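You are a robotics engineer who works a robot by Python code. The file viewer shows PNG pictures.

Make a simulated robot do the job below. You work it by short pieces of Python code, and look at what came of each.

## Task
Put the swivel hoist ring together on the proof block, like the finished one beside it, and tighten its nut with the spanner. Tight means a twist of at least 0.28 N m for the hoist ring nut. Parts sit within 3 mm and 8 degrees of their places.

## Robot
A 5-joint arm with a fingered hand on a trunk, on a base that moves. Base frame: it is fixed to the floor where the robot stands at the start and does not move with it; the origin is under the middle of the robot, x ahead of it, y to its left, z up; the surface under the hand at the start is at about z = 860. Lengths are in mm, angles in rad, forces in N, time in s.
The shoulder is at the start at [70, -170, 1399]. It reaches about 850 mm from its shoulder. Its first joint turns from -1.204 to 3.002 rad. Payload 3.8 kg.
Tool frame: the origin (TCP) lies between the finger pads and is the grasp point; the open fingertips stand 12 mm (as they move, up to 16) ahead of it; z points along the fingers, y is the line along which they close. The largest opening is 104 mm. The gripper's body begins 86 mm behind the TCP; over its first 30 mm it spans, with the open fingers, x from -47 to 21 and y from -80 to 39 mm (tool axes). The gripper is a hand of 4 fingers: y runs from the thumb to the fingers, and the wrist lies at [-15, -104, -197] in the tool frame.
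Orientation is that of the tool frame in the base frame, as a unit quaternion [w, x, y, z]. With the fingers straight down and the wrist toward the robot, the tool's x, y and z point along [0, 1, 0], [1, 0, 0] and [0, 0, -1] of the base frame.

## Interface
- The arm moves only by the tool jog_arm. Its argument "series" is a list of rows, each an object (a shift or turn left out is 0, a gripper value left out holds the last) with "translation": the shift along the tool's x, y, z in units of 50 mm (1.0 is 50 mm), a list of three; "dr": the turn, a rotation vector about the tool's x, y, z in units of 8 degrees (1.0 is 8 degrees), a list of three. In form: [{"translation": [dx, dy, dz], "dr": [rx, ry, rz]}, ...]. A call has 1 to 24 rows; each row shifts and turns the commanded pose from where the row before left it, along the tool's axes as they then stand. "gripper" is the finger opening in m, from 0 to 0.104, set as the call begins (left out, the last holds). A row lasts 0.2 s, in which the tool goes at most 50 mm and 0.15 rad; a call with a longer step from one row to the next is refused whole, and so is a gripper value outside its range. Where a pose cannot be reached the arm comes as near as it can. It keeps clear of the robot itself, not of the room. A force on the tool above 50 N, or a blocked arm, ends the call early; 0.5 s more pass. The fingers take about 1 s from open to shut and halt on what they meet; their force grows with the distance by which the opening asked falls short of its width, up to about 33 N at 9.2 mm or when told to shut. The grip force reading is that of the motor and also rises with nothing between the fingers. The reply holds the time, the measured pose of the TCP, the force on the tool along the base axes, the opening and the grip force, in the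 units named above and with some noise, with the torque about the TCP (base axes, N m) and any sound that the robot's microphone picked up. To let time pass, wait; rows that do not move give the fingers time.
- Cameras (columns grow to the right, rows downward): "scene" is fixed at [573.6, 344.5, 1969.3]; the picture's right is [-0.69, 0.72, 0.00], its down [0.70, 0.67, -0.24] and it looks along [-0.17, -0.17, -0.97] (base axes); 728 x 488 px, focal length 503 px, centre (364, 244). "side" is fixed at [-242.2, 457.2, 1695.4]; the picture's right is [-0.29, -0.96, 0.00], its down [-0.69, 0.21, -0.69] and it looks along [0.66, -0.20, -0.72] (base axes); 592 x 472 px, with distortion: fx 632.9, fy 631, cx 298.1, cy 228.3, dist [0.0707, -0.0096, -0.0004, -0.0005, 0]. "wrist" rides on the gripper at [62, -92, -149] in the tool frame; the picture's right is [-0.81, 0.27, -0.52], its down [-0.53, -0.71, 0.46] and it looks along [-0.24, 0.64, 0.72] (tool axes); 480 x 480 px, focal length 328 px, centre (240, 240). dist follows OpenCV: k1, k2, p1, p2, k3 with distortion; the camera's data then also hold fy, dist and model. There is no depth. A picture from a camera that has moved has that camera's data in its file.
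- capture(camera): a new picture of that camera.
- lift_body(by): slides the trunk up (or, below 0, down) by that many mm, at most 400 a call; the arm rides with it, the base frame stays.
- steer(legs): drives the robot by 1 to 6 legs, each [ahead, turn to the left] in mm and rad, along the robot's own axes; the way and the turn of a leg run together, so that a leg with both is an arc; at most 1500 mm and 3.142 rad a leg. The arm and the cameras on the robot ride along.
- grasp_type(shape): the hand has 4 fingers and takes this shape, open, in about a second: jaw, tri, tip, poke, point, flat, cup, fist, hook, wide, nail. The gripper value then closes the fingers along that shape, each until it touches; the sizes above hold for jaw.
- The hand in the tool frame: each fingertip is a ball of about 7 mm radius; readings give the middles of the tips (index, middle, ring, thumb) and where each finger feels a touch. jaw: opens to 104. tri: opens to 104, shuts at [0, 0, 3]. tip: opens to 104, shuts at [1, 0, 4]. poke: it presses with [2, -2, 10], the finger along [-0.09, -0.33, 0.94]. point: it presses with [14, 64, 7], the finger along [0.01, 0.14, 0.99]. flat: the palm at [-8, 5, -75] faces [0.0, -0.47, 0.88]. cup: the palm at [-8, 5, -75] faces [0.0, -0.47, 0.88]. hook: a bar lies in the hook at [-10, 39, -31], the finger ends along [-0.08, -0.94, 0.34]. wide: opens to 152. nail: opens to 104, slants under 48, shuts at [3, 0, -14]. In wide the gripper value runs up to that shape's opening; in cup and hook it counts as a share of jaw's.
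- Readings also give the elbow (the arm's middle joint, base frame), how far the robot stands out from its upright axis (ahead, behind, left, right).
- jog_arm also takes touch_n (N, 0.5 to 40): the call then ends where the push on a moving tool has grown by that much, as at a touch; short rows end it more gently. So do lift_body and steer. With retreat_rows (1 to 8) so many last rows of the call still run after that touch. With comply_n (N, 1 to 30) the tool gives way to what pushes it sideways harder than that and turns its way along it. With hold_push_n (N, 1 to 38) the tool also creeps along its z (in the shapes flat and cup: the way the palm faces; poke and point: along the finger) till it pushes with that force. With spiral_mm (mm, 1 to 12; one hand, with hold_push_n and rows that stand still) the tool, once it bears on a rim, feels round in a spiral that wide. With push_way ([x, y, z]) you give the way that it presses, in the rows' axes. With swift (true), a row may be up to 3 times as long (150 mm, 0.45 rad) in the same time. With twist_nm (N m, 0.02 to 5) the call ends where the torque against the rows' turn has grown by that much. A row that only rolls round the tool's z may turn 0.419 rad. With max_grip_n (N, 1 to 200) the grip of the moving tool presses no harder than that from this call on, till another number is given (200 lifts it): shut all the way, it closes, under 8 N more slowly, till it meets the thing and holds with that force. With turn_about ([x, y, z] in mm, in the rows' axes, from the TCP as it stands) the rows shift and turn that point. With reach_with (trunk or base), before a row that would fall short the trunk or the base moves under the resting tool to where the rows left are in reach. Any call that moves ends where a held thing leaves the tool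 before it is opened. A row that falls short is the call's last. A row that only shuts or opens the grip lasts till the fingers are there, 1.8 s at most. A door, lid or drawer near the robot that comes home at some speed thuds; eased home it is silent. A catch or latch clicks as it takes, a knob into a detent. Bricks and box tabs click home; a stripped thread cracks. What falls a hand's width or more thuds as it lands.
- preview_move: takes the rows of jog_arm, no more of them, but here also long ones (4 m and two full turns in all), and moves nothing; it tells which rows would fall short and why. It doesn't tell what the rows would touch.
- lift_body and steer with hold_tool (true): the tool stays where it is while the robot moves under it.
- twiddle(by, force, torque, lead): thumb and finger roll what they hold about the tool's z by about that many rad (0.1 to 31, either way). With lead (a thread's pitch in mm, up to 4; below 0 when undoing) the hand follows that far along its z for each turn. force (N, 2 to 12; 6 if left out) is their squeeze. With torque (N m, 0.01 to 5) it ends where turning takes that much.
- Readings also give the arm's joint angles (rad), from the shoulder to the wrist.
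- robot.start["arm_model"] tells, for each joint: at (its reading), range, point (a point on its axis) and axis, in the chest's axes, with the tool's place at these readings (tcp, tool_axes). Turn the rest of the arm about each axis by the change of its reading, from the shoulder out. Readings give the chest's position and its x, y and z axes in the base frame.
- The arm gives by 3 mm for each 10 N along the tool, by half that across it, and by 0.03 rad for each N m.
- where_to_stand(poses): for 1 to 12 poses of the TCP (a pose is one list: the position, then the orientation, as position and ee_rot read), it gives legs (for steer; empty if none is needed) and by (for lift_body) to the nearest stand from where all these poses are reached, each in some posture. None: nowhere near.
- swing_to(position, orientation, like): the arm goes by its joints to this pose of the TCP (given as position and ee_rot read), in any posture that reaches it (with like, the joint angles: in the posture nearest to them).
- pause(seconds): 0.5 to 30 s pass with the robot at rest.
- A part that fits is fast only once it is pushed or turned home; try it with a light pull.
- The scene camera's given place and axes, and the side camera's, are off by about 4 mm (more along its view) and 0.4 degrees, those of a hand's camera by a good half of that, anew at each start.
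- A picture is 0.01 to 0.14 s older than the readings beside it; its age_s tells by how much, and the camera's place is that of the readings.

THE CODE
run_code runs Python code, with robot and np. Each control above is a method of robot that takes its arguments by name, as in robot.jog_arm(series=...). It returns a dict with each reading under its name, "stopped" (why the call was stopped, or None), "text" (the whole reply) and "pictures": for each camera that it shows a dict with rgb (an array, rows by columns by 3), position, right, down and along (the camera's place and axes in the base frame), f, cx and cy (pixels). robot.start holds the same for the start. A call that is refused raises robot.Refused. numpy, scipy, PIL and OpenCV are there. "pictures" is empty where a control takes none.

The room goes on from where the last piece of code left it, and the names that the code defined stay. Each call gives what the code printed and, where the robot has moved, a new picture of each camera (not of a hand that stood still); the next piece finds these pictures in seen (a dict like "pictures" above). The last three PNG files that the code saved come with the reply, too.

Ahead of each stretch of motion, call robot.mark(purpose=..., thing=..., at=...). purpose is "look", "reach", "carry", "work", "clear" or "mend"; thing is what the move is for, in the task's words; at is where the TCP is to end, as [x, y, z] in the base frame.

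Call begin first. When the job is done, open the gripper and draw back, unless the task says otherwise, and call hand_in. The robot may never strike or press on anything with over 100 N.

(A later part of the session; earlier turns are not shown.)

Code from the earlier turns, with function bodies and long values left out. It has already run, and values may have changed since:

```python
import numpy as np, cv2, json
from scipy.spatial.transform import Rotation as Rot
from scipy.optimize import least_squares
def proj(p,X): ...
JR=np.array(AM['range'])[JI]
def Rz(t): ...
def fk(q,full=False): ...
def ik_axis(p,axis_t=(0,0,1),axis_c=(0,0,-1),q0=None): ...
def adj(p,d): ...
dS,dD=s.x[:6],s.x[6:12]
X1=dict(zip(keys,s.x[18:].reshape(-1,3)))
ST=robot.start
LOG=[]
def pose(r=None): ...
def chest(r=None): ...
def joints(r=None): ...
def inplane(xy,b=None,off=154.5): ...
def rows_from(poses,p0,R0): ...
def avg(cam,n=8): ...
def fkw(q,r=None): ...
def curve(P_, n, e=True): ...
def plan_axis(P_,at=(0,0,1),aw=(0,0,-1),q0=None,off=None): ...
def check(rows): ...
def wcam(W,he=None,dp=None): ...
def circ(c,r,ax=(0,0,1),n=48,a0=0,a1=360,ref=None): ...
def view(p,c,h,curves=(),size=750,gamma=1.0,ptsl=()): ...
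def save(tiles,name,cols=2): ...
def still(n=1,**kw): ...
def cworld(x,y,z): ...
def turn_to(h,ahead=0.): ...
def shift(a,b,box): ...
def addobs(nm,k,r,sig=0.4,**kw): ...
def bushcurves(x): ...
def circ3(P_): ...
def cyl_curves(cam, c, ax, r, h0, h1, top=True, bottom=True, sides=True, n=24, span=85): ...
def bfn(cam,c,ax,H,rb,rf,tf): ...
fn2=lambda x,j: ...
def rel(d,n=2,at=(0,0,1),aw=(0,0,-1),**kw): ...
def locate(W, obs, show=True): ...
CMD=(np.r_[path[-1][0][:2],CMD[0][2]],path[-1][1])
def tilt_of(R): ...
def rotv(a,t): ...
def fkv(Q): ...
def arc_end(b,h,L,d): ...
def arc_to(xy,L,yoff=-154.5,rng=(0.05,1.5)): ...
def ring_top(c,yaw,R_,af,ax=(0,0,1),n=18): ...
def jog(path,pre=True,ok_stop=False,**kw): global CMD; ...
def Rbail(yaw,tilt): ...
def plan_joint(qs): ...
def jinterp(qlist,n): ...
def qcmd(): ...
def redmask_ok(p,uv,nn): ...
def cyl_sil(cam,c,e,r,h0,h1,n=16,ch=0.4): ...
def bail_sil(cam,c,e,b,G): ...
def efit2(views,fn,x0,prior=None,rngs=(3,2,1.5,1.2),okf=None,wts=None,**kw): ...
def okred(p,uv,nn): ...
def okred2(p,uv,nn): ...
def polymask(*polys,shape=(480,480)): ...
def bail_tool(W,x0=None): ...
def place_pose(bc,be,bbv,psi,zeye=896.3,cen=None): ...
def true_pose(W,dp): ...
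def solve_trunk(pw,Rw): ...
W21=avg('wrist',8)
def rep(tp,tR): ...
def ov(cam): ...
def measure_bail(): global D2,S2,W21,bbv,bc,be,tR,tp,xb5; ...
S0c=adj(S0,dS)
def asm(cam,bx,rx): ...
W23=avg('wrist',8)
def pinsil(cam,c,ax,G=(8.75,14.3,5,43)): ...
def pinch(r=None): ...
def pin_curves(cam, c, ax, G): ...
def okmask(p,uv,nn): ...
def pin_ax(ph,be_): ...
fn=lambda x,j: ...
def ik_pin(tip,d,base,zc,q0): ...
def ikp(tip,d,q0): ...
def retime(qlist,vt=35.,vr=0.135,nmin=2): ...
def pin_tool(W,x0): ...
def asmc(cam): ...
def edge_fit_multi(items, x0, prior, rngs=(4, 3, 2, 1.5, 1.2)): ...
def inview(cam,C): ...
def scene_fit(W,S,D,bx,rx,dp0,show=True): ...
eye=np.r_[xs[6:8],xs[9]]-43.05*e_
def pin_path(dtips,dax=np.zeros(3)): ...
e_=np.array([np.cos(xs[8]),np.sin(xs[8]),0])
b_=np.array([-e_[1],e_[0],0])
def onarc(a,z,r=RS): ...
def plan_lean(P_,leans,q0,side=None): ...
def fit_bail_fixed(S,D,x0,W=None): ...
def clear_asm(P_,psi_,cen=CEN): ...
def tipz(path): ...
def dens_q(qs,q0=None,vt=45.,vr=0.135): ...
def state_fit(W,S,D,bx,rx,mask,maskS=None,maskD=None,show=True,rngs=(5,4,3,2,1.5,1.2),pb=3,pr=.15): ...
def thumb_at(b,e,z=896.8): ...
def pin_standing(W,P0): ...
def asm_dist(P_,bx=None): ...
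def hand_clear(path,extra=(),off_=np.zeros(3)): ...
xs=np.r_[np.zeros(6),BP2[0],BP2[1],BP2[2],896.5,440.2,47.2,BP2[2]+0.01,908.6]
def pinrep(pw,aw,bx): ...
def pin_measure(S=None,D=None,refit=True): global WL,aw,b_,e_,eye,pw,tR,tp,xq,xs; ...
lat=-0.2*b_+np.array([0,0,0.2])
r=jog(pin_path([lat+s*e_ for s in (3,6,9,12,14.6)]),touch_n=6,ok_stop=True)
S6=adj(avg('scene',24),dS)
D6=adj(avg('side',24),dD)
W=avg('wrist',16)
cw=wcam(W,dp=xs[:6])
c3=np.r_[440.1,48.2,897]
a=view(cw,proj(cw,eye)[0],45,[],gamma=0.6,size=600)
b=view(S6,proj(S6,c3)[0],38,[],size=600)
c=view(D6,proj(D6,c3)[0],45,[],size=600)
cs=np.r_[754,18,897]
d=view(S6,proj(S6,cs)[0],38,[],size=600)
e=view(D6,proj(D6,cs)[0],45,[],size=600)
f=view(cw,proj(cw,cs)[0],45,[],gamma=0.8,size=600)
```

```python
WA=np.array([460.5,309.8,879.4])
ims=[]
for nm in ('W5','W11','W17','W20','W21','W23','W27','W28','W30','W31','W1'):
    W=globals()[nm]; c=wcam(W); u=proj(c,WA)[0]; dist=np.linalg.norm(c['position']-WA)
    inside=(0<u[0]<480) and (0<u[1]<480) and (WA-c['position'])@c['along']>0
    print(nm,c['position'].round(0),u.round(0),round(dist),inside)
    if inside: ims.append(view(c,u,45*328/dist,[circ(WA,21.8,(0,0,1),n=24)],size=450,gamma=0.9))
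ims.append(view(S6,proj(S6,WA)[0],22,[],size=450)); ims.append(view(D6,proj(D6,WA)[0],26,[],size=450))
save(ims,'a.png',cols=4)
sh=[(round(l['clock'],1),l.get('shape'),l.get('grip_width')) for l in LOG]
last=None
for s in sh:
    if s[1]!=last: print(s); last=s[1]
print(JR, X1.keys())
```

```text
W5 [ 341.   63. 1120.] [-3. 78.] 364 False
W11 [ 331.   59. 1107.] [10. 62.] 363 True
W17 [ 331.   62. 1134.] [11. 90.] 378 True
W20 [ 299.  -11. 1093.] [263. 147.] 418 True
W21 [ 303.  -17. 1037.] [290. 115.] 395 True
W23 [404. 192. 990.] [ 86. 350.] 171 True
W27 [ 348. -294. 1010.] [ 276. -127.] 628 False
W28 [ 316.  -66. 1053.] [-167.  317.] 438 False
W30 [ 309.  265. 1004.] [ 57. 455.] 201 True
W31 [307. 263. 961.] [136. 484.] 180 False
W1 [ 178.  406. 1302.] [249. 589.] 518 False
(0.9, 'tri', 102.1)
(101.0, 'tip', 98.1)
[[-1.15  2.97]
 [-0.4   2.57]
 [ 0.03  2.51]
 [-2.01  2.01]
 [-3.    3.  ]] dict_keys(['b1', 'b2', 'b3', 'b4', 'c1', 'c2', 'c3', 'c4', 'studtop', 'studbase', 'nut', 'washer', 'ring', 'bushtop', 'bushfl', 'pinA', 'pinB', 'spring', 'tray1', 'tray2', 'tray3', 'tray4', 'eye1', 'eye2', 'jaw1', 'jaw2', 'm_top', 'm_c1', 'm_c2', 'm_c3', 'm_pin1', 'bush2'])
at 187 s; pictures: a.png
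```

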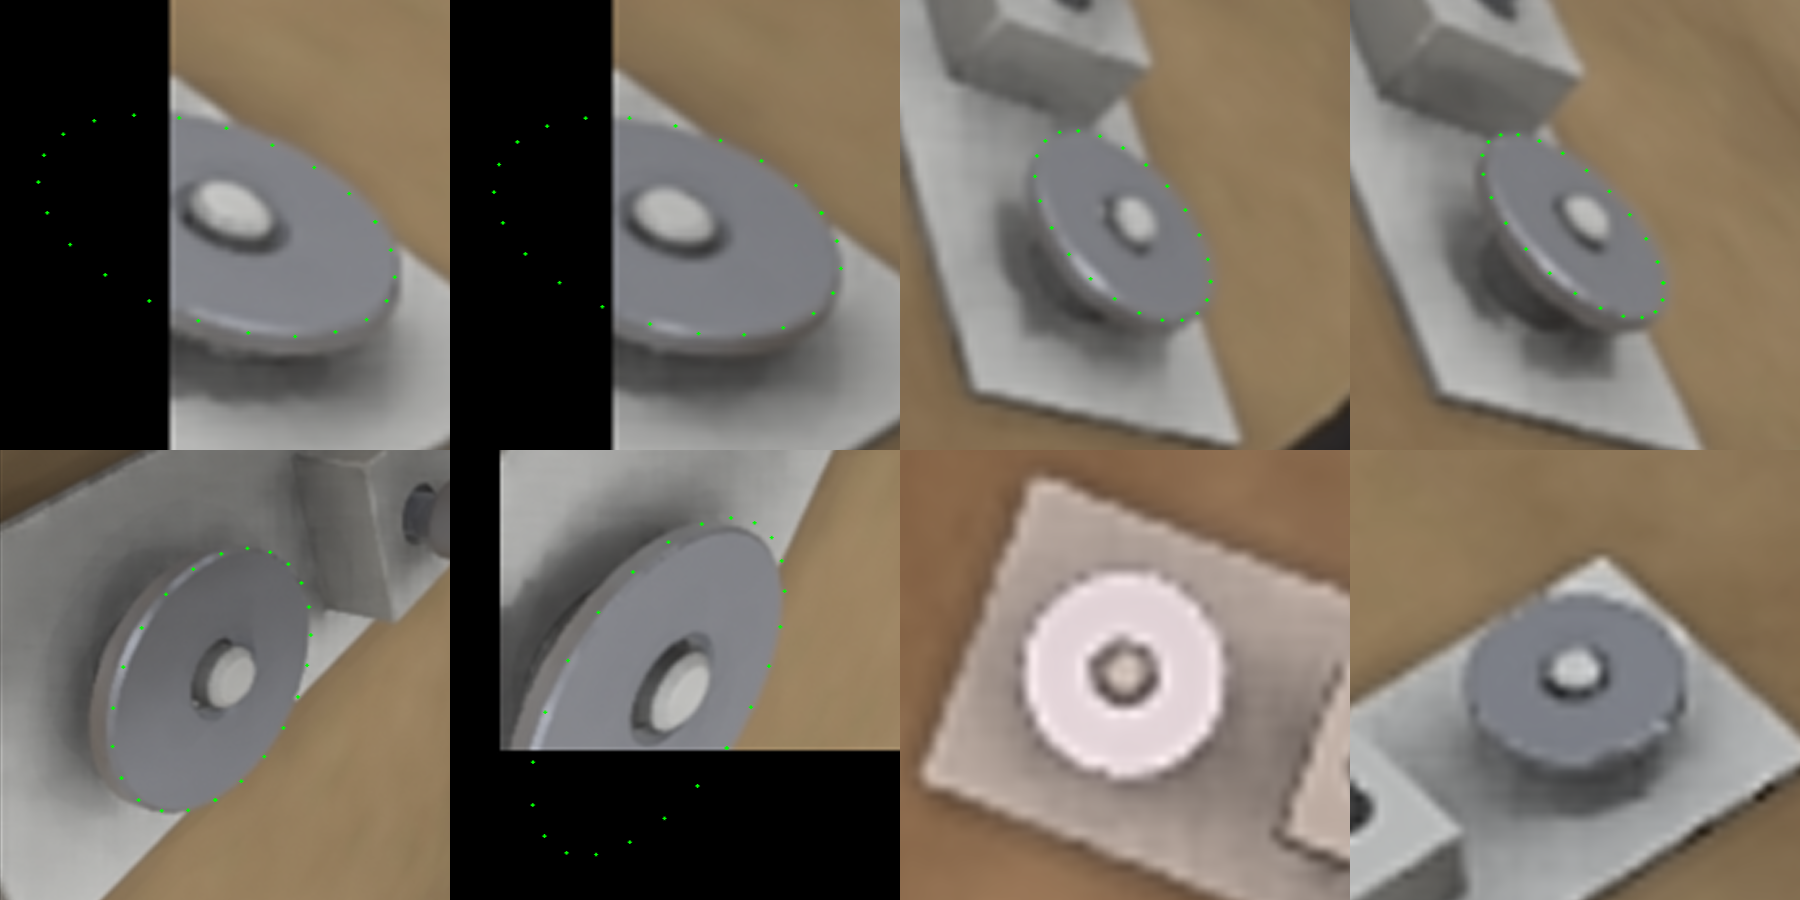

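```python
for l in LOG:
    if l.get('shape')=='tip' and l.get('grip_width',0)>20: print(round(l['clock'],1),l['grip_width'],l['fingertips'][0],l['fingertips'][3])
print(inplane(WA), chest())
pb=pin_path([-s*e_+np.array([0,0,z]) for s,z in ((4,0),(12,0.5),(22,3))])
def qof(pR,q0):
    c,h=chest()
    def f(q):
        P_,R=fk(q); return np.r_[Rz(h)@P_+c-pR[0],300*Rot.from_matrix(pR[1].T@Rz(h)@R).as_rotvec()]
    return least_squares(f,q0).x
qb=qof(pb[-1],joints())
pm_=pin_path([-40*e_+np.array([0,0,45])]); qm=qof(pm_[0],qb)
c,h=chest()
qe,e=ik_axis(np.array([470,-154.5,968-c[2]]),q0=[0,0,1.2,0,0]); print(qb,qm,qe,e)
qs=retime([qb,qm,qe]); path=plan_joint(qs)
for p,R in path: print(p.round(0),R[:,2].round(2))
print(hand_clear(pb+path,off_=np.array([1.5,1.5,2])))
```

```text
101.0 98.1 [1.0, 58.2, 3.1] [0.2, -59.4, 2.0]
103.0 98.8 [-0.6, 58.0, 2.0] [0.2, -59.4, 2.0]
105.2 24.3 [0.7, 17.8, 4.1] [0.3, -19.1, 2.5]
106.3 24.4 [0.7, 17.8, 4.1] [0.3, -19.1, 2.5]
122.9 26.8 [0.4, 19.4, 4.3] [-1.1, -19.5, 1.9]
123.8 29.1 [0.1, 20.1, 4.3] [0.8, -21.3, 2.4]
173.9 21.3 [-0.1, 18.4, 4.2] [0.3, -19.9, 2.7]
(np.float64(0.8766095364822448), np.float64(530.1283995410923)) (array([   2.6,    1.2, 1483.9]), np.float64(0.48466889139182945))
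[-0.52  0.23  1.64 -0.19  1.35] [-0.61  0.33  1.84 -0.31  1.46] [-0.05  0.    1.81 -1.11  0.  ] 1.6283307015873852e-12
[420. -27. 914.] [ 0.18  0.66 -0.73]
[429. -20. 919.] [ 0.16  0.6  -0.78]
[439. -11. 921.] [ 0.13  0.53 -0.84]
[448.  -0. 924.] [ 0.11  0.46 -0.88]
[457.  12. 927.] [ 0.08  0.38 -0.92]
[465.  24. 932.] [ 0.06  0.3  -0.95]
[472.  37. 937.] [ 0.03  0.23 -0.97]
[478.  50. 944.] [ 0.02  0.16 -0.99]
[483.  62. 952.] [ 0.01  0.09 -1.  ]
[487.  74. 960.] [ 0.    0.04 -1.  ]
[490.  83. 968.] [ 0.  0. -1.]
[3, 9, 12, 21, 14, 5, 4, 6, 9, 8, 15, 26, 38, 49]
at 187 s; pictures: none, as the robot has not moved
```

```python
def mix_axis(P_,R0,at1=(0,0,1),aw1=(0,0,-1),q0=None,s=None):
    # path through points, tool z turning gradually from R0's toward aw1
    c,h=chest(); q=qcmd() if q0 is None else q0; out=[];qs=[]; n=len(P_); a0=R0@np.array(at1,float)
    for i,p in enumerate(P_):
        t=(i+1)/n if s is None else s[i]
        a=a0*(1-t)+np.array(aw1,float)*t; a/=np.linalg.norm(a)
        q,e=ik_axis(Rz(h).T@(p-c),at1,Rz(h).T@a,q)
        if e>0.3: raise Exception('unreachable %s %.1f'%(p,e))
        out.append((np.array(p,float),Rz(h)@fk(q)[1])); qs.append(q)
    return out,qs
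pe=cworld(470,-154.5,968); print(pe)
p0=pb[-1][0]
P_=curve([p0,p0-14*e_+[0,0,30],np.r_[p0[:2]+[10,10],975],pe],12,e=False)
path,qs=mix_axis(P_,pb[-1][1],q0=qb)
qs=dens_q(qs,q0=qb); path=plan_joint(qs)
for (p,R),q in zip(path,qs): print(p.round(0),R[:,2].round(2),q)
print(hand_clear(pb+path,off_=np.array([1.5,1.5,2])))
rows=rows_from(pb+path,*CMD); print([round(np.linalg.norm(r['dr'])*0.1396,3) for r in rows]); print(check(rows))
```

```text
[490.45  83.47 968.  ]
[414. -30. 914.] [ 0.19  0.65 -0.74] [-0.54  0.25  1.71 -0.21  1.24]
[416. -28. 928.] [ 0.17  0.6  -0.78] [-0.55  0.27  1.78 -0.28  1.16]
[421. -21. 940.] [ 0.16  0.55 -0.82] [-0.54  0.26  1.85 -0.39  1.07]
[427. -12. 950.] [ 0.14  0.5  -0.86] [-0.51  0.24  1.9  -0.5   0.98]
[435.  -1. 956.] [ 0.13  0.44 -0.89] [-0.47  0.21  1.94 -0.6   0.87]
[442.  11. 961.] [ 0.11  0.38 -0.92] [-0.42  0.18  1.95 -0.7   0.75]
[450.  23. 965.] [ 0.09  0.31 -0.95] [-0.36  0.14  1.95 -0.78  0.62]
[458.  35. 967.] [ 0.07  0.25 -0.97] [-0.31  0.11  1.94 -0.85  0.49]
[466.  47. 968.] [ 0.05  0.18 -0.98] [-0.25  0.08  1.92 -0.92  0.36]
[474.  59. 969.] [ 0.03  0.12 -0.99] [-0.18  0.05  1.89 -0.99  0.23]
[482.  71. 969.] [ 0.02  0.06 -1.  ] [-0.12  0.02  1.85 -1.05  0.11]
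[490.  83. 968.] [ 0.  0. -1.] [-0.05  0.    1.81 -1.11  0.  ]
[3, 9, 12, 24, 26, 29, 31, 34, 34, 30, 30, 31, 34, 40, 49]
[np.float64(0.0), np.float64(0.001), np.float64(0.003), np.float64(0.133), np.float64(0.099), np.float64(0.083), np.float64(0.081), np.float64(0.085), np.float64(0.091), np.float64(0.097), np.float64(0.101), np.float64(0.104), np.float64(0.105), np.float64(0.106), np.float64(0.105)]
True
at 187 s; pictures: scene, wrist, side
```

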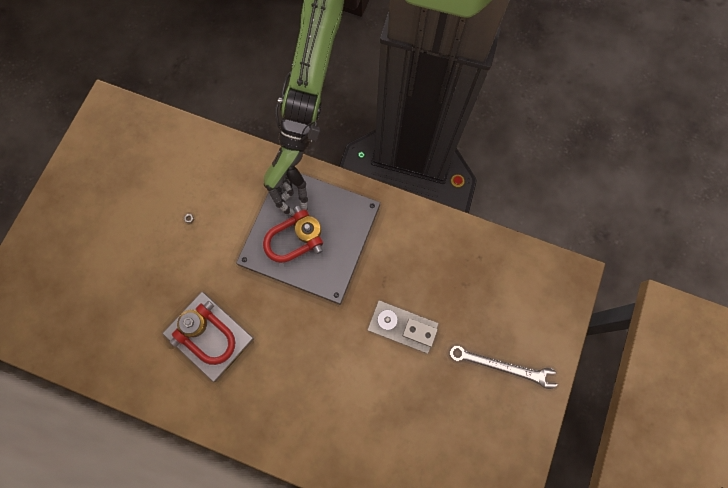

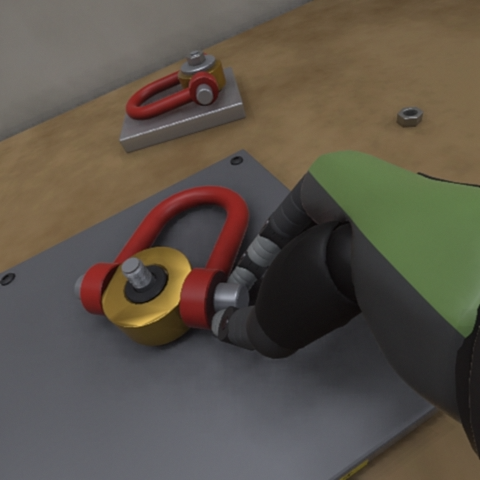

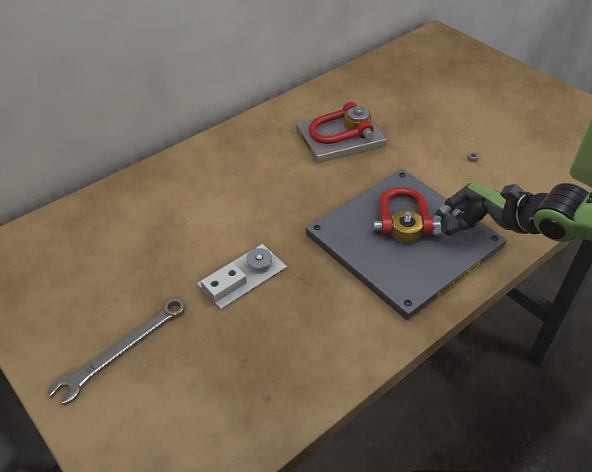

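```python
robot.mark(purpose='clear',thing='second pin',at=[float(v) for v in pb[-1][0]])
r=jog([CMD]+pb,gripper=0.027)
Wp2=avg('wrist',10)
robot.mark(purpose='reach',thing='washer',at=[460.5,309.8,881.0])
r=jog(path,gripper=0.058)
Wa0=avg('wrist',12)
r=turn_to(inplane(WA)[0])
print(inplane(WA))
Wa1=avg('wrist',12)
c=wcam(Wp2); a=view(c,proj(c,eye)[0],70,[],gamma=0.7,size=600)
c=wcam(Wa0); b=view(c,proj(c,c3)[0],130,[],gamma=0.7,size=600)
c=wcam(Wa1); d=view(c,proj(c,WA)[0],60,[circ(WA,21.8,(0,0,1),n=24)],gamma=0.7,size=600)
save([a,b,d],'a.png',cols=3)
```

```text
clock: 189.5 | position: [417.2, -23.0, 900.8] | force: [0.5, 0.5, 0.2] | ft_torque: [-0.03, -0.01, 0.02] | grip_width: 25.3 | gripper_force: 0.2 | fingertips: [[0.1, 21.5, 3.8], [-8.4, -3.6, -47.5], [-25.0, -7.0, -55.8], [-0.6, -22.9, 3.2]] | joint angles: [-0.513, 0.222, 0.0, 1.653, 0.0, -0.213, 1.347]
   cmd [414.45 -26.21 899.83] fk [416.48 -22.22 902.14] yaw -20.0
clock: 192.4 | position: [494.6, 85.6, 969.5] | force: [-1.0, -0.2, 0.0] | ft_torque: [-0.03, 0.0, 0.0] | grip_width: 58.3 | gripper_force: 0.1 | fingertips: [[0.2, 36.3, 4.5], [-9.0, -3.1, -47.3], [-25.0, -7.0, -55.8], [0.2, -37.7, 3.5]] | joint angles: [-0.037, -0.002, 0.0, 1.799, 0.0, -1.124, 0.007]
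   cmd [490.45  83.47 968.  ] fk [493.07  86.16 970.43] yaw 27.6
clock: 194.1 | position: [424.9, 265.4, 970.6] | force: [-0.4, 0.4, 1.2] | ft_torque: [-0.02, -0.03, 0.02] | grip_width: 58.3 | gripper_force: 0.0 | fingertips: [[0.2, 36.3, 4.5], [-9.0, -3.1, -47.3], [-25.0, -7.0, -55.8], [0.2, -37.7, 3.5]] | joint angles: [-0.037, 0.0, 0.0, 1.801, 0.0, -1.127, 0.007]
   chest [   2.7    0.9 1483.9] heading 50.05 cmd [423.1  262.39 968.  ] fk [425.1  265.04 970.86]
(np.float64(0.8771164344191735), np.float64(530.2167481323087))
at 194 s; pictures: scene, wrist, side, a.png
```

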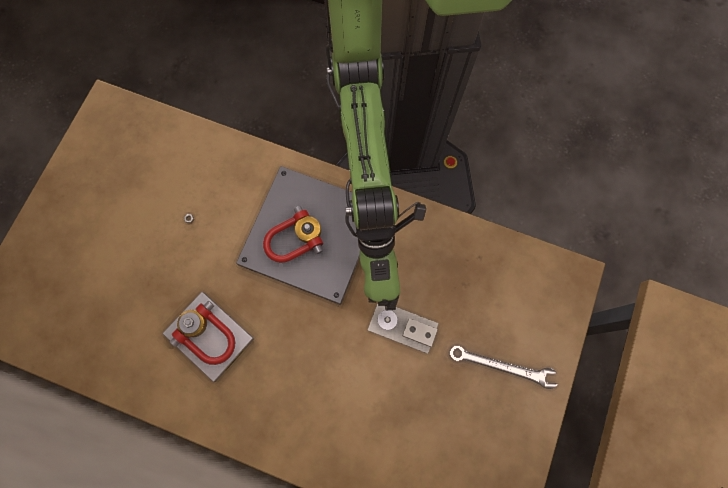

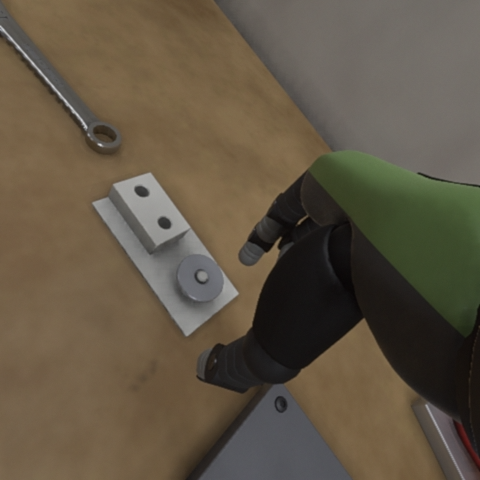

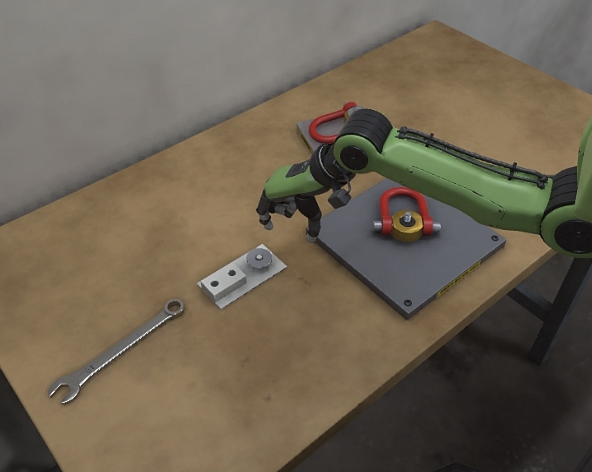

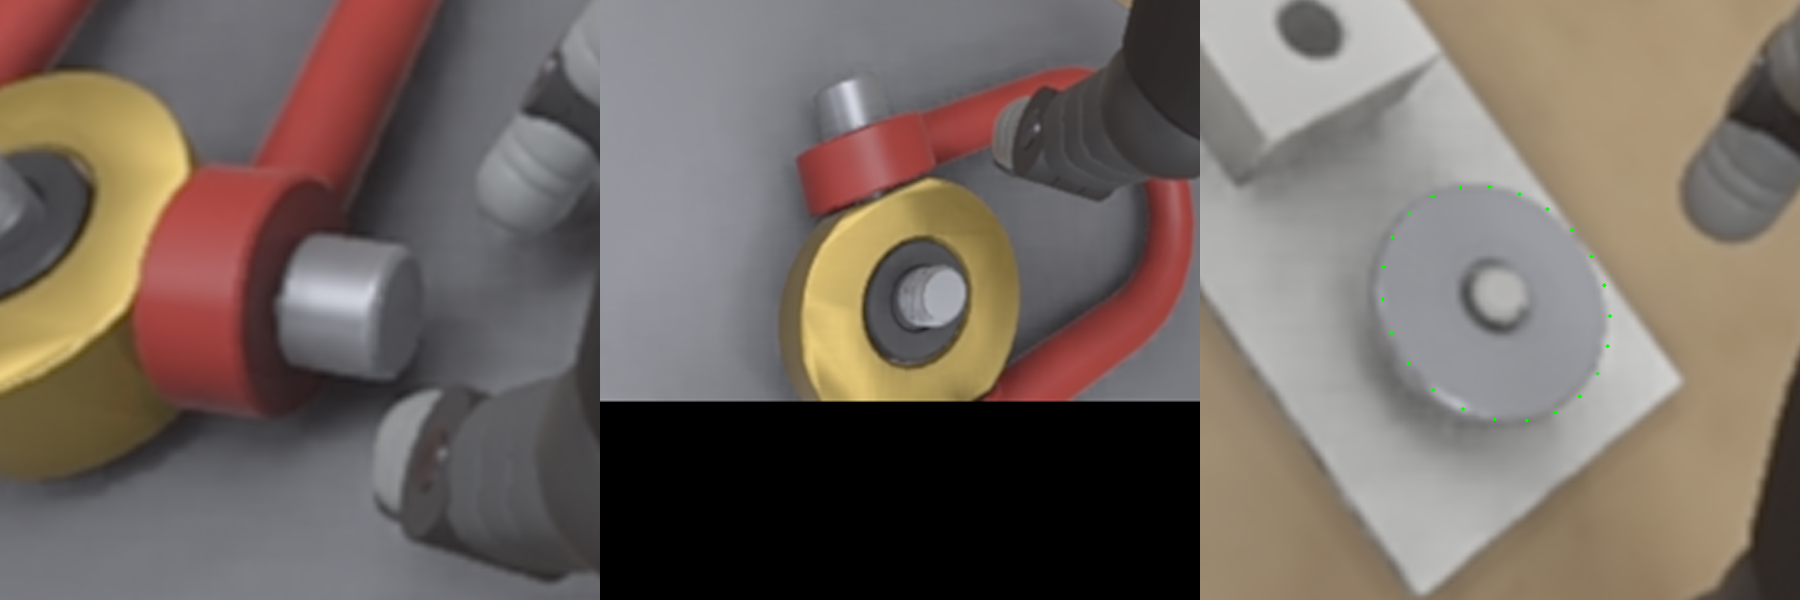

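```python
UP=np.array([0,0,1.])
S7=adj(avg('scene',24),dS); D7=adj(avg('side',24),dD)
views=[wcam(W23),wcam(Wa1),wcam(W21),S7,D7]
def fnw(x,j):
    c=np.array(x[:3])+(np.r_[x[5:7],0] if j==0 else 0)
    return cyl_sil(views[j],c,UP,x[3],-x[4],0,n=24,ch=0.3)[:2]
x,e,E=efit2(views,fnw,[460.5,309.8,879.4,22,4,0,0],prior=[2,2,2,1,1,1,1],rngs=(2.5,1.5,1.2),minr=1.5)
print(x,e)
save([view(v,proj(v,WA)[0],32*v['f']/np.linalg.norm(v['position']-WA),fnw(x,j),size=500,ptsl=E[j]) for j,v in enumerate(views)],'a.png',cols=3)
```

```text
[460.56 310.01 881.05  21.65   4.82  -0.68  -2.06] 0.43009951228015814
at 194 s; pictures: a.png
```

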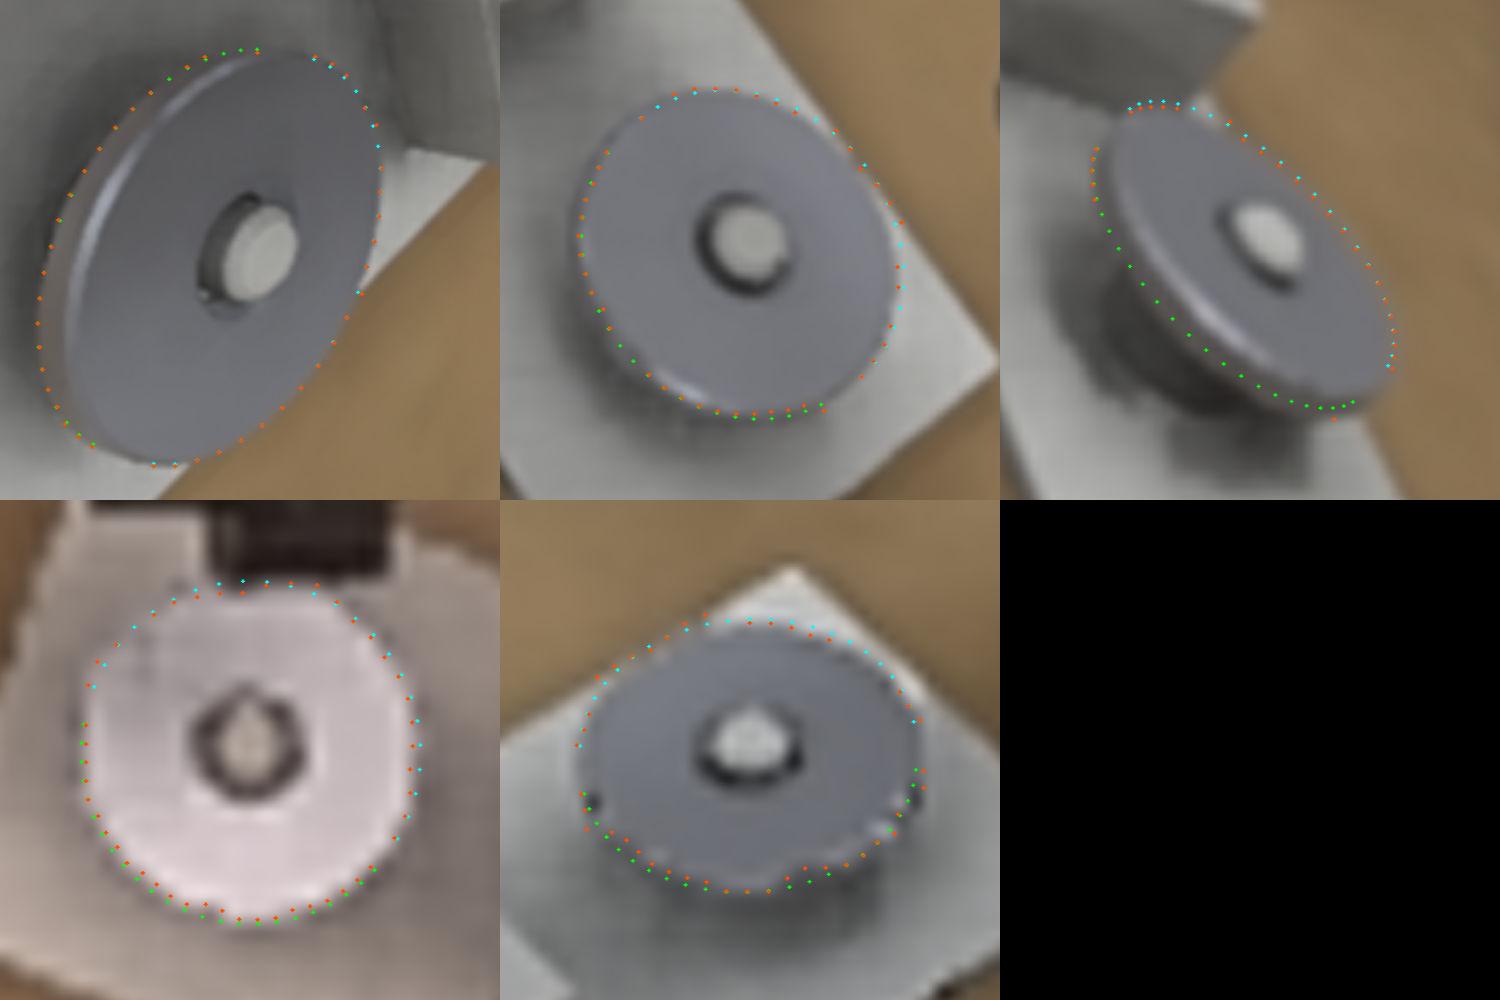

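```python
off=np.array([2.0,2.7,2.6]); tgt=np.array([460.5,310,900.])-off
path,qs=plan_axis(curve([CMD[0],np.r_[tgt[:2],955],tgt],6))
r=jog(path)
Wa2=avg('wrist',12)
def washer_in(W,x0,R=22.0,T=5.0,prior=[3,3,3],mask=None,dp=None):
    c=wcam(W,dp=dp)
    if mask is not None: c['mask']=mask
    fn=lambda x,j:cyl_sil(c,np.array(x[:3]),UP,R,-T,0,n=24,ch=0.4)[:2]
    x,e,E=efit2([c],fn,x0,prior=prior,rngs=(4,2.5,1.5,1.2),minr=1.5,okf=okmask if mask is not None else None)
    tp,tR=true_pose(W,np.zeros(6) if dp is None else dp)
    print('washer',x,'rms %.2f'%e,'rel TCP',x-tp,'tool',tR.T@(x-tp))
    return x,view(c,proj(c,x)[0],40*c['f']/np.linalg.norm(c['position']-x),fn(x,0),size=600,ptsl=E[0],gamma=0.8)
x1,i1=washer_in(Wa1,WA); x2,i2=washer_in(Wa2,WA)
save([i1,i2],'a.png',cols=2)
```

```text
clock: 195.7 | position: [459.7, 311.1, 900.1] | force: [0.2, 0.2, -0.2] | ft_torque: [-0.01, -0.01, 0.01] | grip_width: 58.3 | gripper_force: 0.1 | fingertips: [[0.2, 36.3, 4.5], [-9.0, -3.1, -47.3], [-25.0, -7.0, -55.8], [0.2, -37.7, 3.5]] | joint angles: [0.143, -0.003, 0.0, 1.344, 0.0, -0.85, 0.005]
   cmd [458.5 307.3 897.4] fk [460.29 309.91 900.96] yaw 49.9
washer [463.07 311.86 876.41] rms 0.41 rel TCP [ 38.17  46.46 -94.19] tool [ 0.32 61.09 93.57]
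washer [463.04 312.07 876.43] rms 0.51 rel TCP [  3.34   0.97 -23.67] tool [-2.06  3.1  23.63]
at 196 s; pictures: scene, wrist, side, a.png
```

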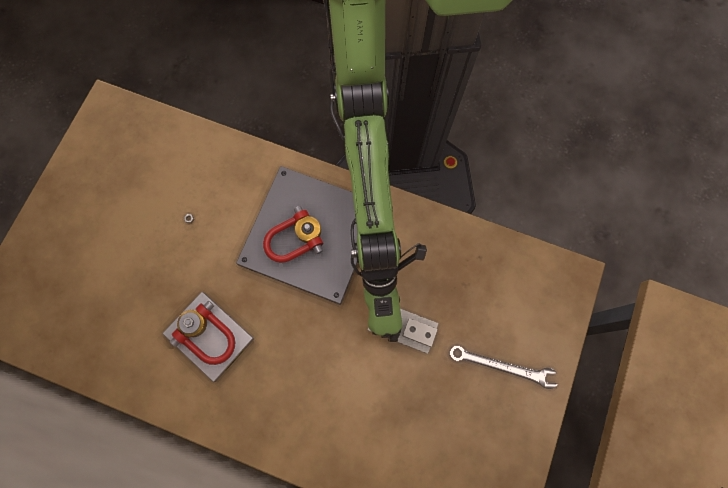

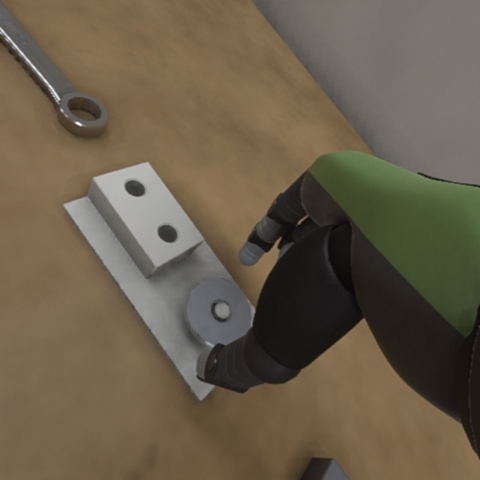

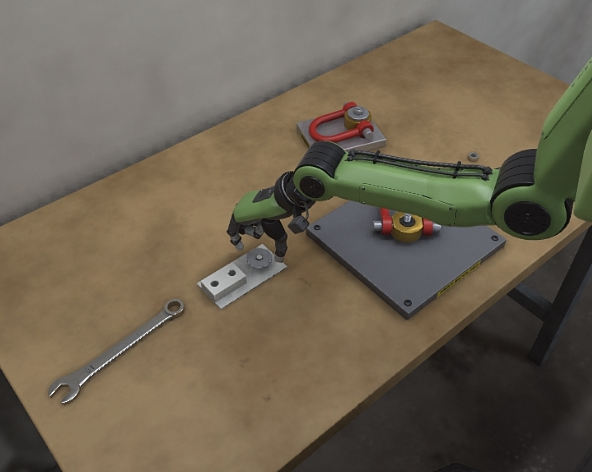

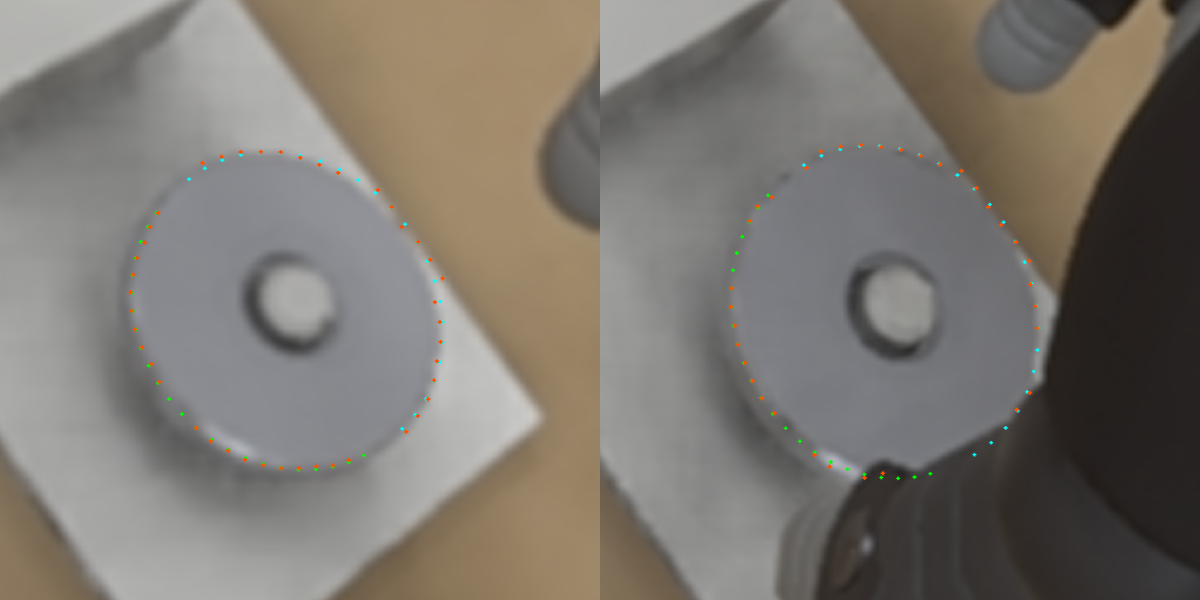

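```python
MT=polymask([(196,345),(215,338),(250,328),(252,300),(275,255),(330,220),(480,220),(480,480),(196,480)])
v2=wcam(Wa2); v2['mask']=MT; v1=wcam(Wa1); v1['mask']=np.zeros((480,480),np.uint8)
def okm(p,uv,nn): return okmask(p,uv,nn) if 'mask' in p else np.ones(len(uv),bool)
views=[v1,v2,S0c,D7]
fn=lambda x,j:[circ(x[:3],x[3],n=48)]
for sel in ([0,1],[0,1,2,3]):
    vs=[views[i] for i in sel]
    x,e,E=efit2(vs,fn,[460.5,310,879.6,21.7],prior=[3,3,3,1],rngs=(2,1.5,1.2),minr=1.5,okf=okm); print(x,e)
for z in (879,880):
    for v,W in ((v1,Wa1),(v2,Wa2)):
        y,e,E2=efit2([v],lambda y,j:[circ([y[0],y[1],z],y[2],n=48)],[460.5,310,21.7],rngs=(2,1.5,1.2),minr=1.5,okf=okm); print(z,y,e,W['tR'].T@(np.r_[y[:2],z]-W['tp']))
save([view(v,proj(v,WA)[0],32*v['f']/np.linalg.norm(v['position']-WA),fn(x,j),size=500,ptsl=E[j]) for j,v in enumerate(views)],'a.png',cols=4)
print(pose()[0],fkw(joints())[0],pose()[1])
```

```text
[461.19 311.02 877.42  22.29] 0.5096606926670151
[459.92 310.16 879.7   21.93] 0.5156342632219443
879 [460.2  310.36  22.  ] 0.5166880450409086 [ 1.56 58.06 91.02]
879 [460.3  310.71  22.26] 0.3733884434931697 [-0.83  0.27 21.09]
880 [459.59 310.06  21.93] 0.505329948671155 [ 1.83 57.43 90.03]
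880 [460.22 310.92  21.54] 0.4440921023386051 [-0.63  0.37 20.09]
[459.7 311.1 900.1] [460.29 309.91 900.96] [[-0.76  0.64 -0.01]
 [ 0.64  0.76 -0.  ]
 [ 0.01 -0.01 -1.  ]]
at 196 s; pictures: a.png
```

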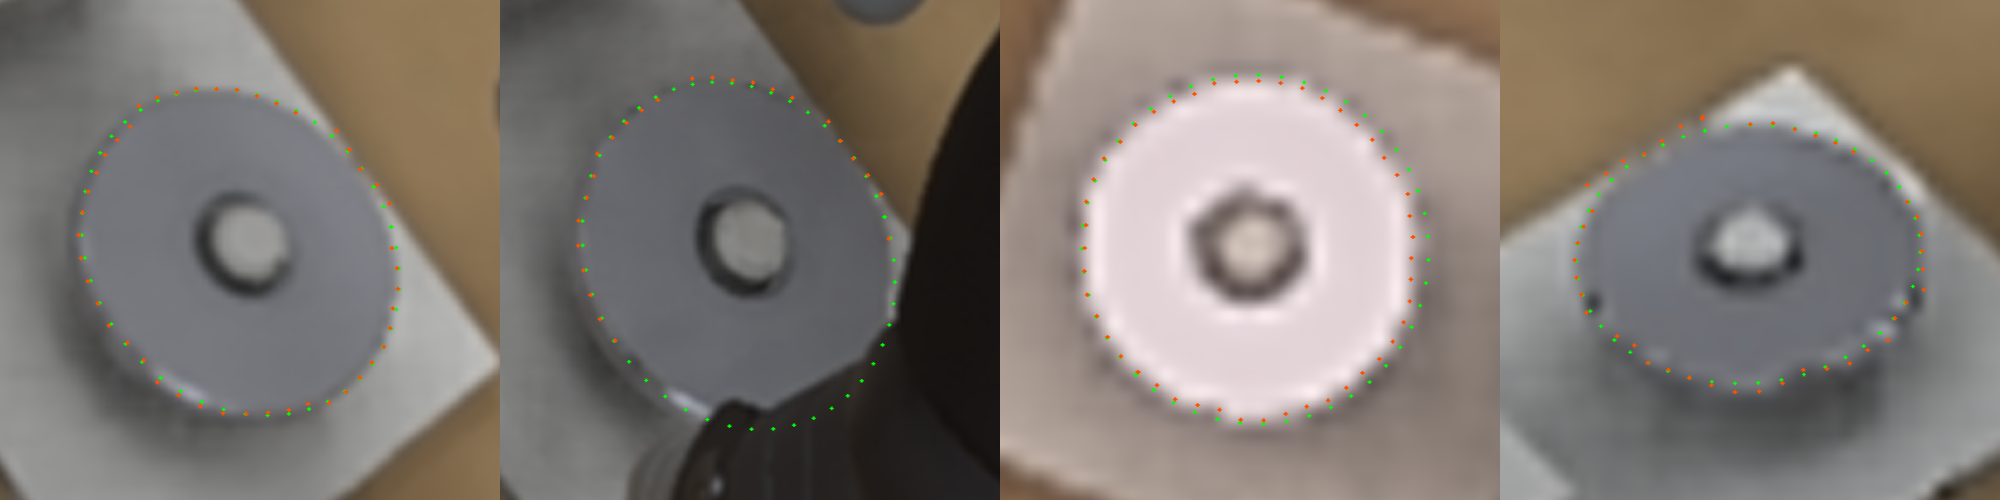

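```python
r=rel([1.2,0,-19.2],n=3,touch_n=5)
Wa3=avg('wrist',12); v=wcam(Wa3); v['mask']=MT
y,e,E2=efit2([v],lambda y,j:[circ([y[0],y[1],879.6],y[2],n=48)],[460.5,310,21.9],rngs=(2.5,1.5,1.2),minr=1.5,okf=okm); print(y,e,Wa3['tR'].T@(np.r_[y[:2],879.6]-Wa3['tp']))
D8=adj(avg('side',24),dD); tp,tR=pose(); tips=[tp+tR@np.array(ST['fingertips'][i]) for i in (0,3)]; print(tips)
save([view(v,proj(v,WA)[0],90,[circ(np.r_[y[:2],879.6],y[2])],size=600,gamma=0.8),view(D8,proj(D8,WA)[0],32,[circ(t,7,t-D8['position'],n=20) for t in tips],size=600)],'a.png',cols=2)
```

```text
clock: 196.9 | position: [462.1, 310.0, 880.5] | force: [-0.1, -1.4, 0.2] | ft_torque: [0.0, -0.01, 0.02] | grip_width: 58.3 | gripper_force: 0.0 | fingertips: [[0.2, 36.3, 4.5], [-9.0, -3.1, -47.3], [-25.0, -7.0, -55.8], [0.2, -37.7, 3.5]] | joint angles: [0.159, -0.002, 0.0, 1.253, 0.0, -0.773, 0.005]
   cmd [459.7 307.3 878.2] fk [461.45 310.24 881.51] yaw 49.9
[461.9  308.6   22.99] 0.5468421611120795 [-0.76 -1.19  0.9 ]
[array([485.3 , 337.88, 875.77]), array([437.62, 281.3 , 877.25])]
at 197 s; pictures: scene, wrist, side, a.png
```

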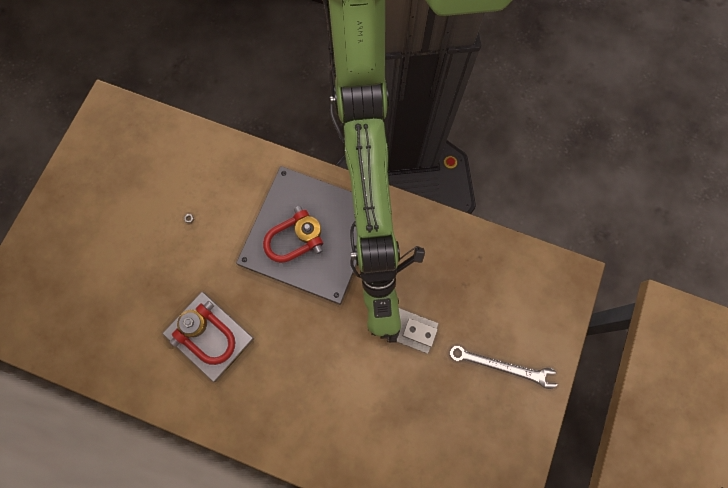

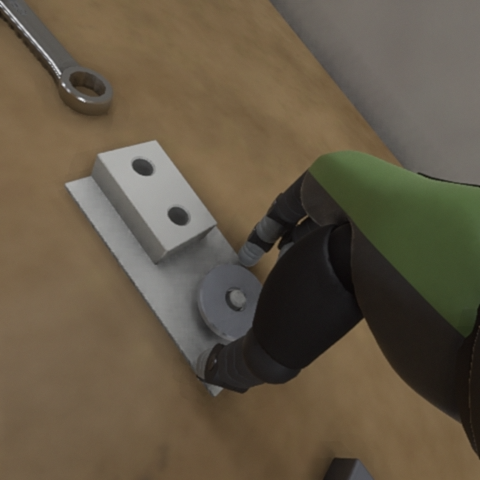

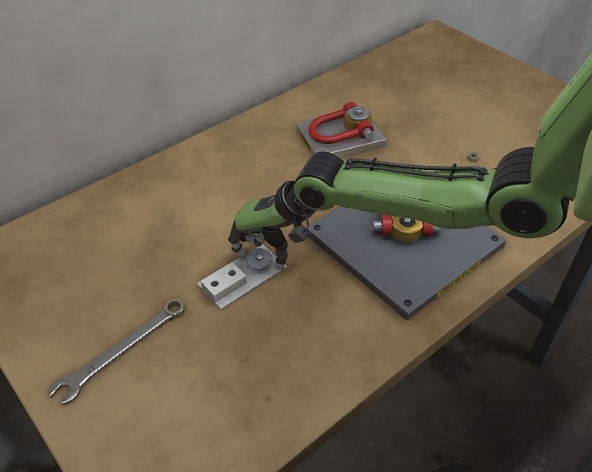

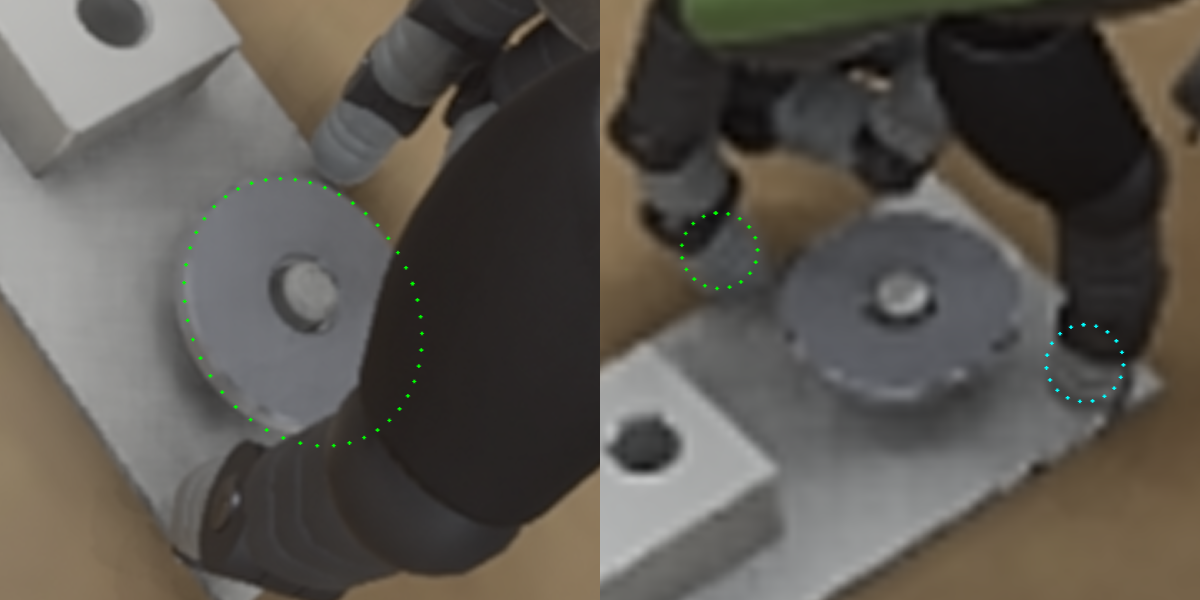

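```python
r=still(1,gripper=0.0,max_grip_n=8)
Wa4=avg('wrist',10)
robot.mark(purpose='carry',thing='washer',at=[440.1,48.2,919.0])
r=rel([0,0,12],n=3)
Wa5=avg('wrist',10)
print(shift(Wa4,Wa5,(205,275,250,325)))
v=wcam(Wa4); v5=wcam(Wa5); D8=adj(avg('side',16),dD)
save([view(v,(230,305),70,[],size=600,gamma=0.8),view(v5,(230,305),70,[],size=600,gamma=0.8),view(D8,proj(D8,WA+[0,0,10])[0],32,[],size=600)],'a.png',cols=3)
```

```text
clock: 198.4 | position: [462.0, 309.8, 880.5] | force: [0.2, -0.7, -0.4] | mean force: [0.08, -0.06, -0.02] | ft_torque: [0.01, 0.04, -0.03] | grip_width: 30.8 | gripper_force: 7.8 | fingertips: [[1.6, 17.2, 2.8], [-9.6, -1.9, -52.6], [-25.5, -6.5, -60.1], [0.6, -18.7, 1.8]] | touch: [[-0.1, 25.9, -23.8], [-6.6, 22.3, -24.5], -, [0.7, -14.8, -4.0]] | joint angles: [0.159, -0.002, 0.0, 1.253, 0.0, -0.773, 0.005]
clock: 199.5 | position: [462.1, 308.3, 891.9] | force: [-0.4, -2.1, 0.6] | ft_torque: [0.0, 0.0, -0.01] | grip_width: 15.8 | gripper_force: 5.3 | fingertips: [[0.7, 10.6, 2.2], [-8.7, -2.9, -58.8], [-25.8, -4.9, -64.2], [0.8, -13.0, 1.7]] | touch: [-, -, -, [1.5, -8.1, 5.0]] | joint angles: [0.15, -0.002, 0.0, 1.306, 0.0, -0.82, 0.005]
   cmd [459.7 307.3 890.2] fk [460.74 309.51 892.74] yaw 49.8
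[-17.91  -6.07]
at 200 s; pictures: scene, wrist, side, a.png
```

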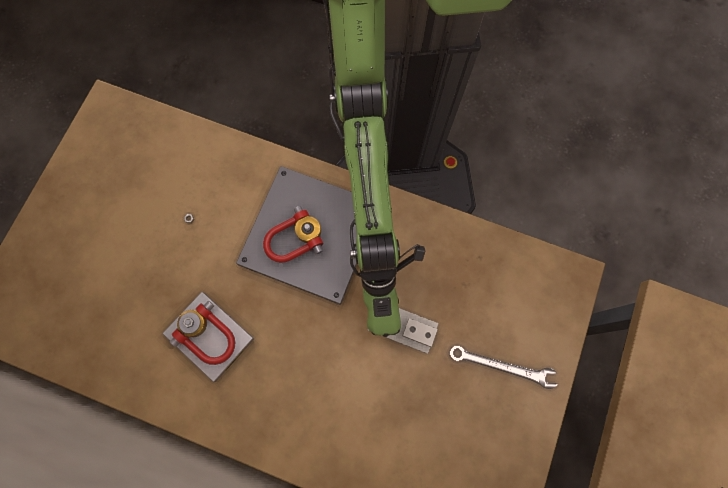

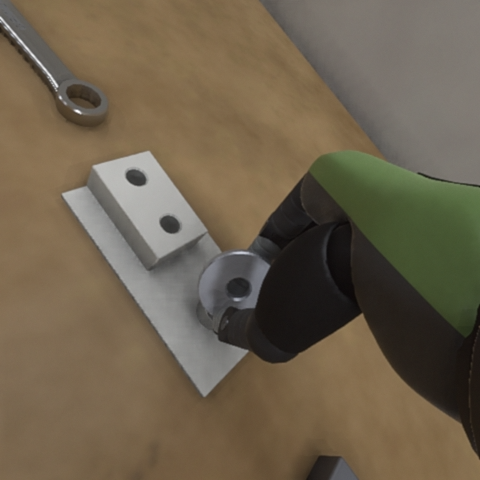

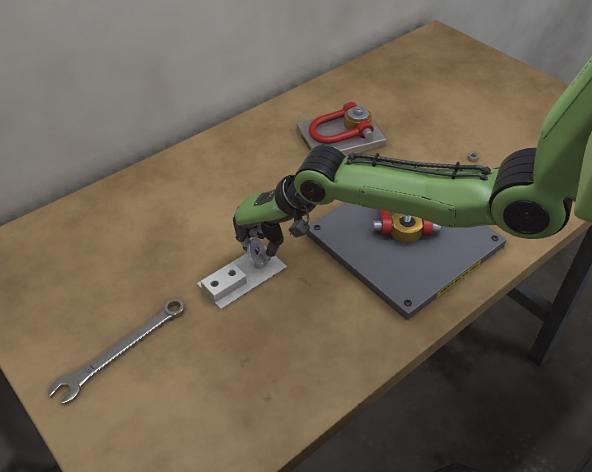

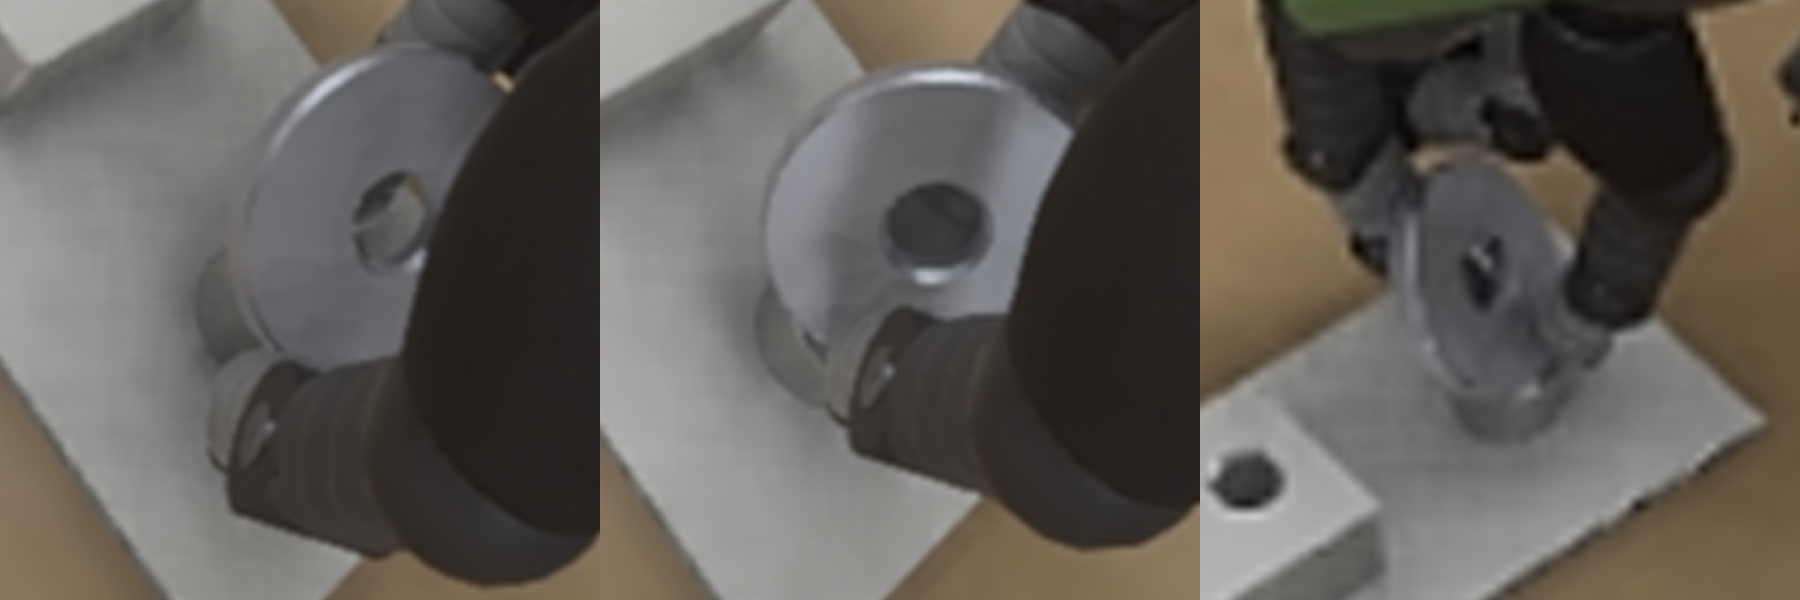

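```python
W=avg('wrist',10); D8=adj(avg('side',16),dD); S8=adj(avg('scene',16),dS)
r=robot.capture(camera='wrist'); print(r['text'])
v=wcam(W)
save([view(v,(230,305),70,[],size=600,gamma=0.8),view(D8,proj(D8,WA+[0,0,10])[0],32,[],size=600),view(S8,proj(S8,WA+[0,0,10])[0],32,[],size=600)],'a.png',cols=3)
print(LOG[-1]['text'])
```

```text
taken
clock: 199.5
position: [462.1, 308.3, 891.9]
ee_rot: [-0.004, 0.344, 0.939, -0.003]
force: [-0.4, -2.1, 0.6]
ft_torque: [0.0, 0.0, -0.01]
grip_width: 15.8
gripper_force: 5.3
shape: tip
fingertips: [[0.7, 10.6, 2.2], [-8.7, -2.9, -58.8], [-25.8, -4.9, -64.2], [0.8, -13.0, 1.7]]
touch: [-, -, -, [1.5, -8.1, 5.0]]
joint angles: [0.15, -0.002, 0.0, 1.306, 0.0, -0.82, 0.005]
elbow: [226.4, 9.8, 1152.1]
joints allow a turn about the tool's z of: [0.0, 0.0]
trunk travel left (down, up): [-935.0, 5.0]
robot x, y, heading: [2.9, -0.5, 0.869]
stands out: [575.0, 272.0, 309.0, 309.0]
chest position: [2.4, 1.1, 1484.0]
chest axes: [[0.6426, 0.7662, 0.0002], [-0.7662, 0.6426, 0.0001], [0.0, -0.0002, 1.0]]
at 200 s; pictures: a.png
```

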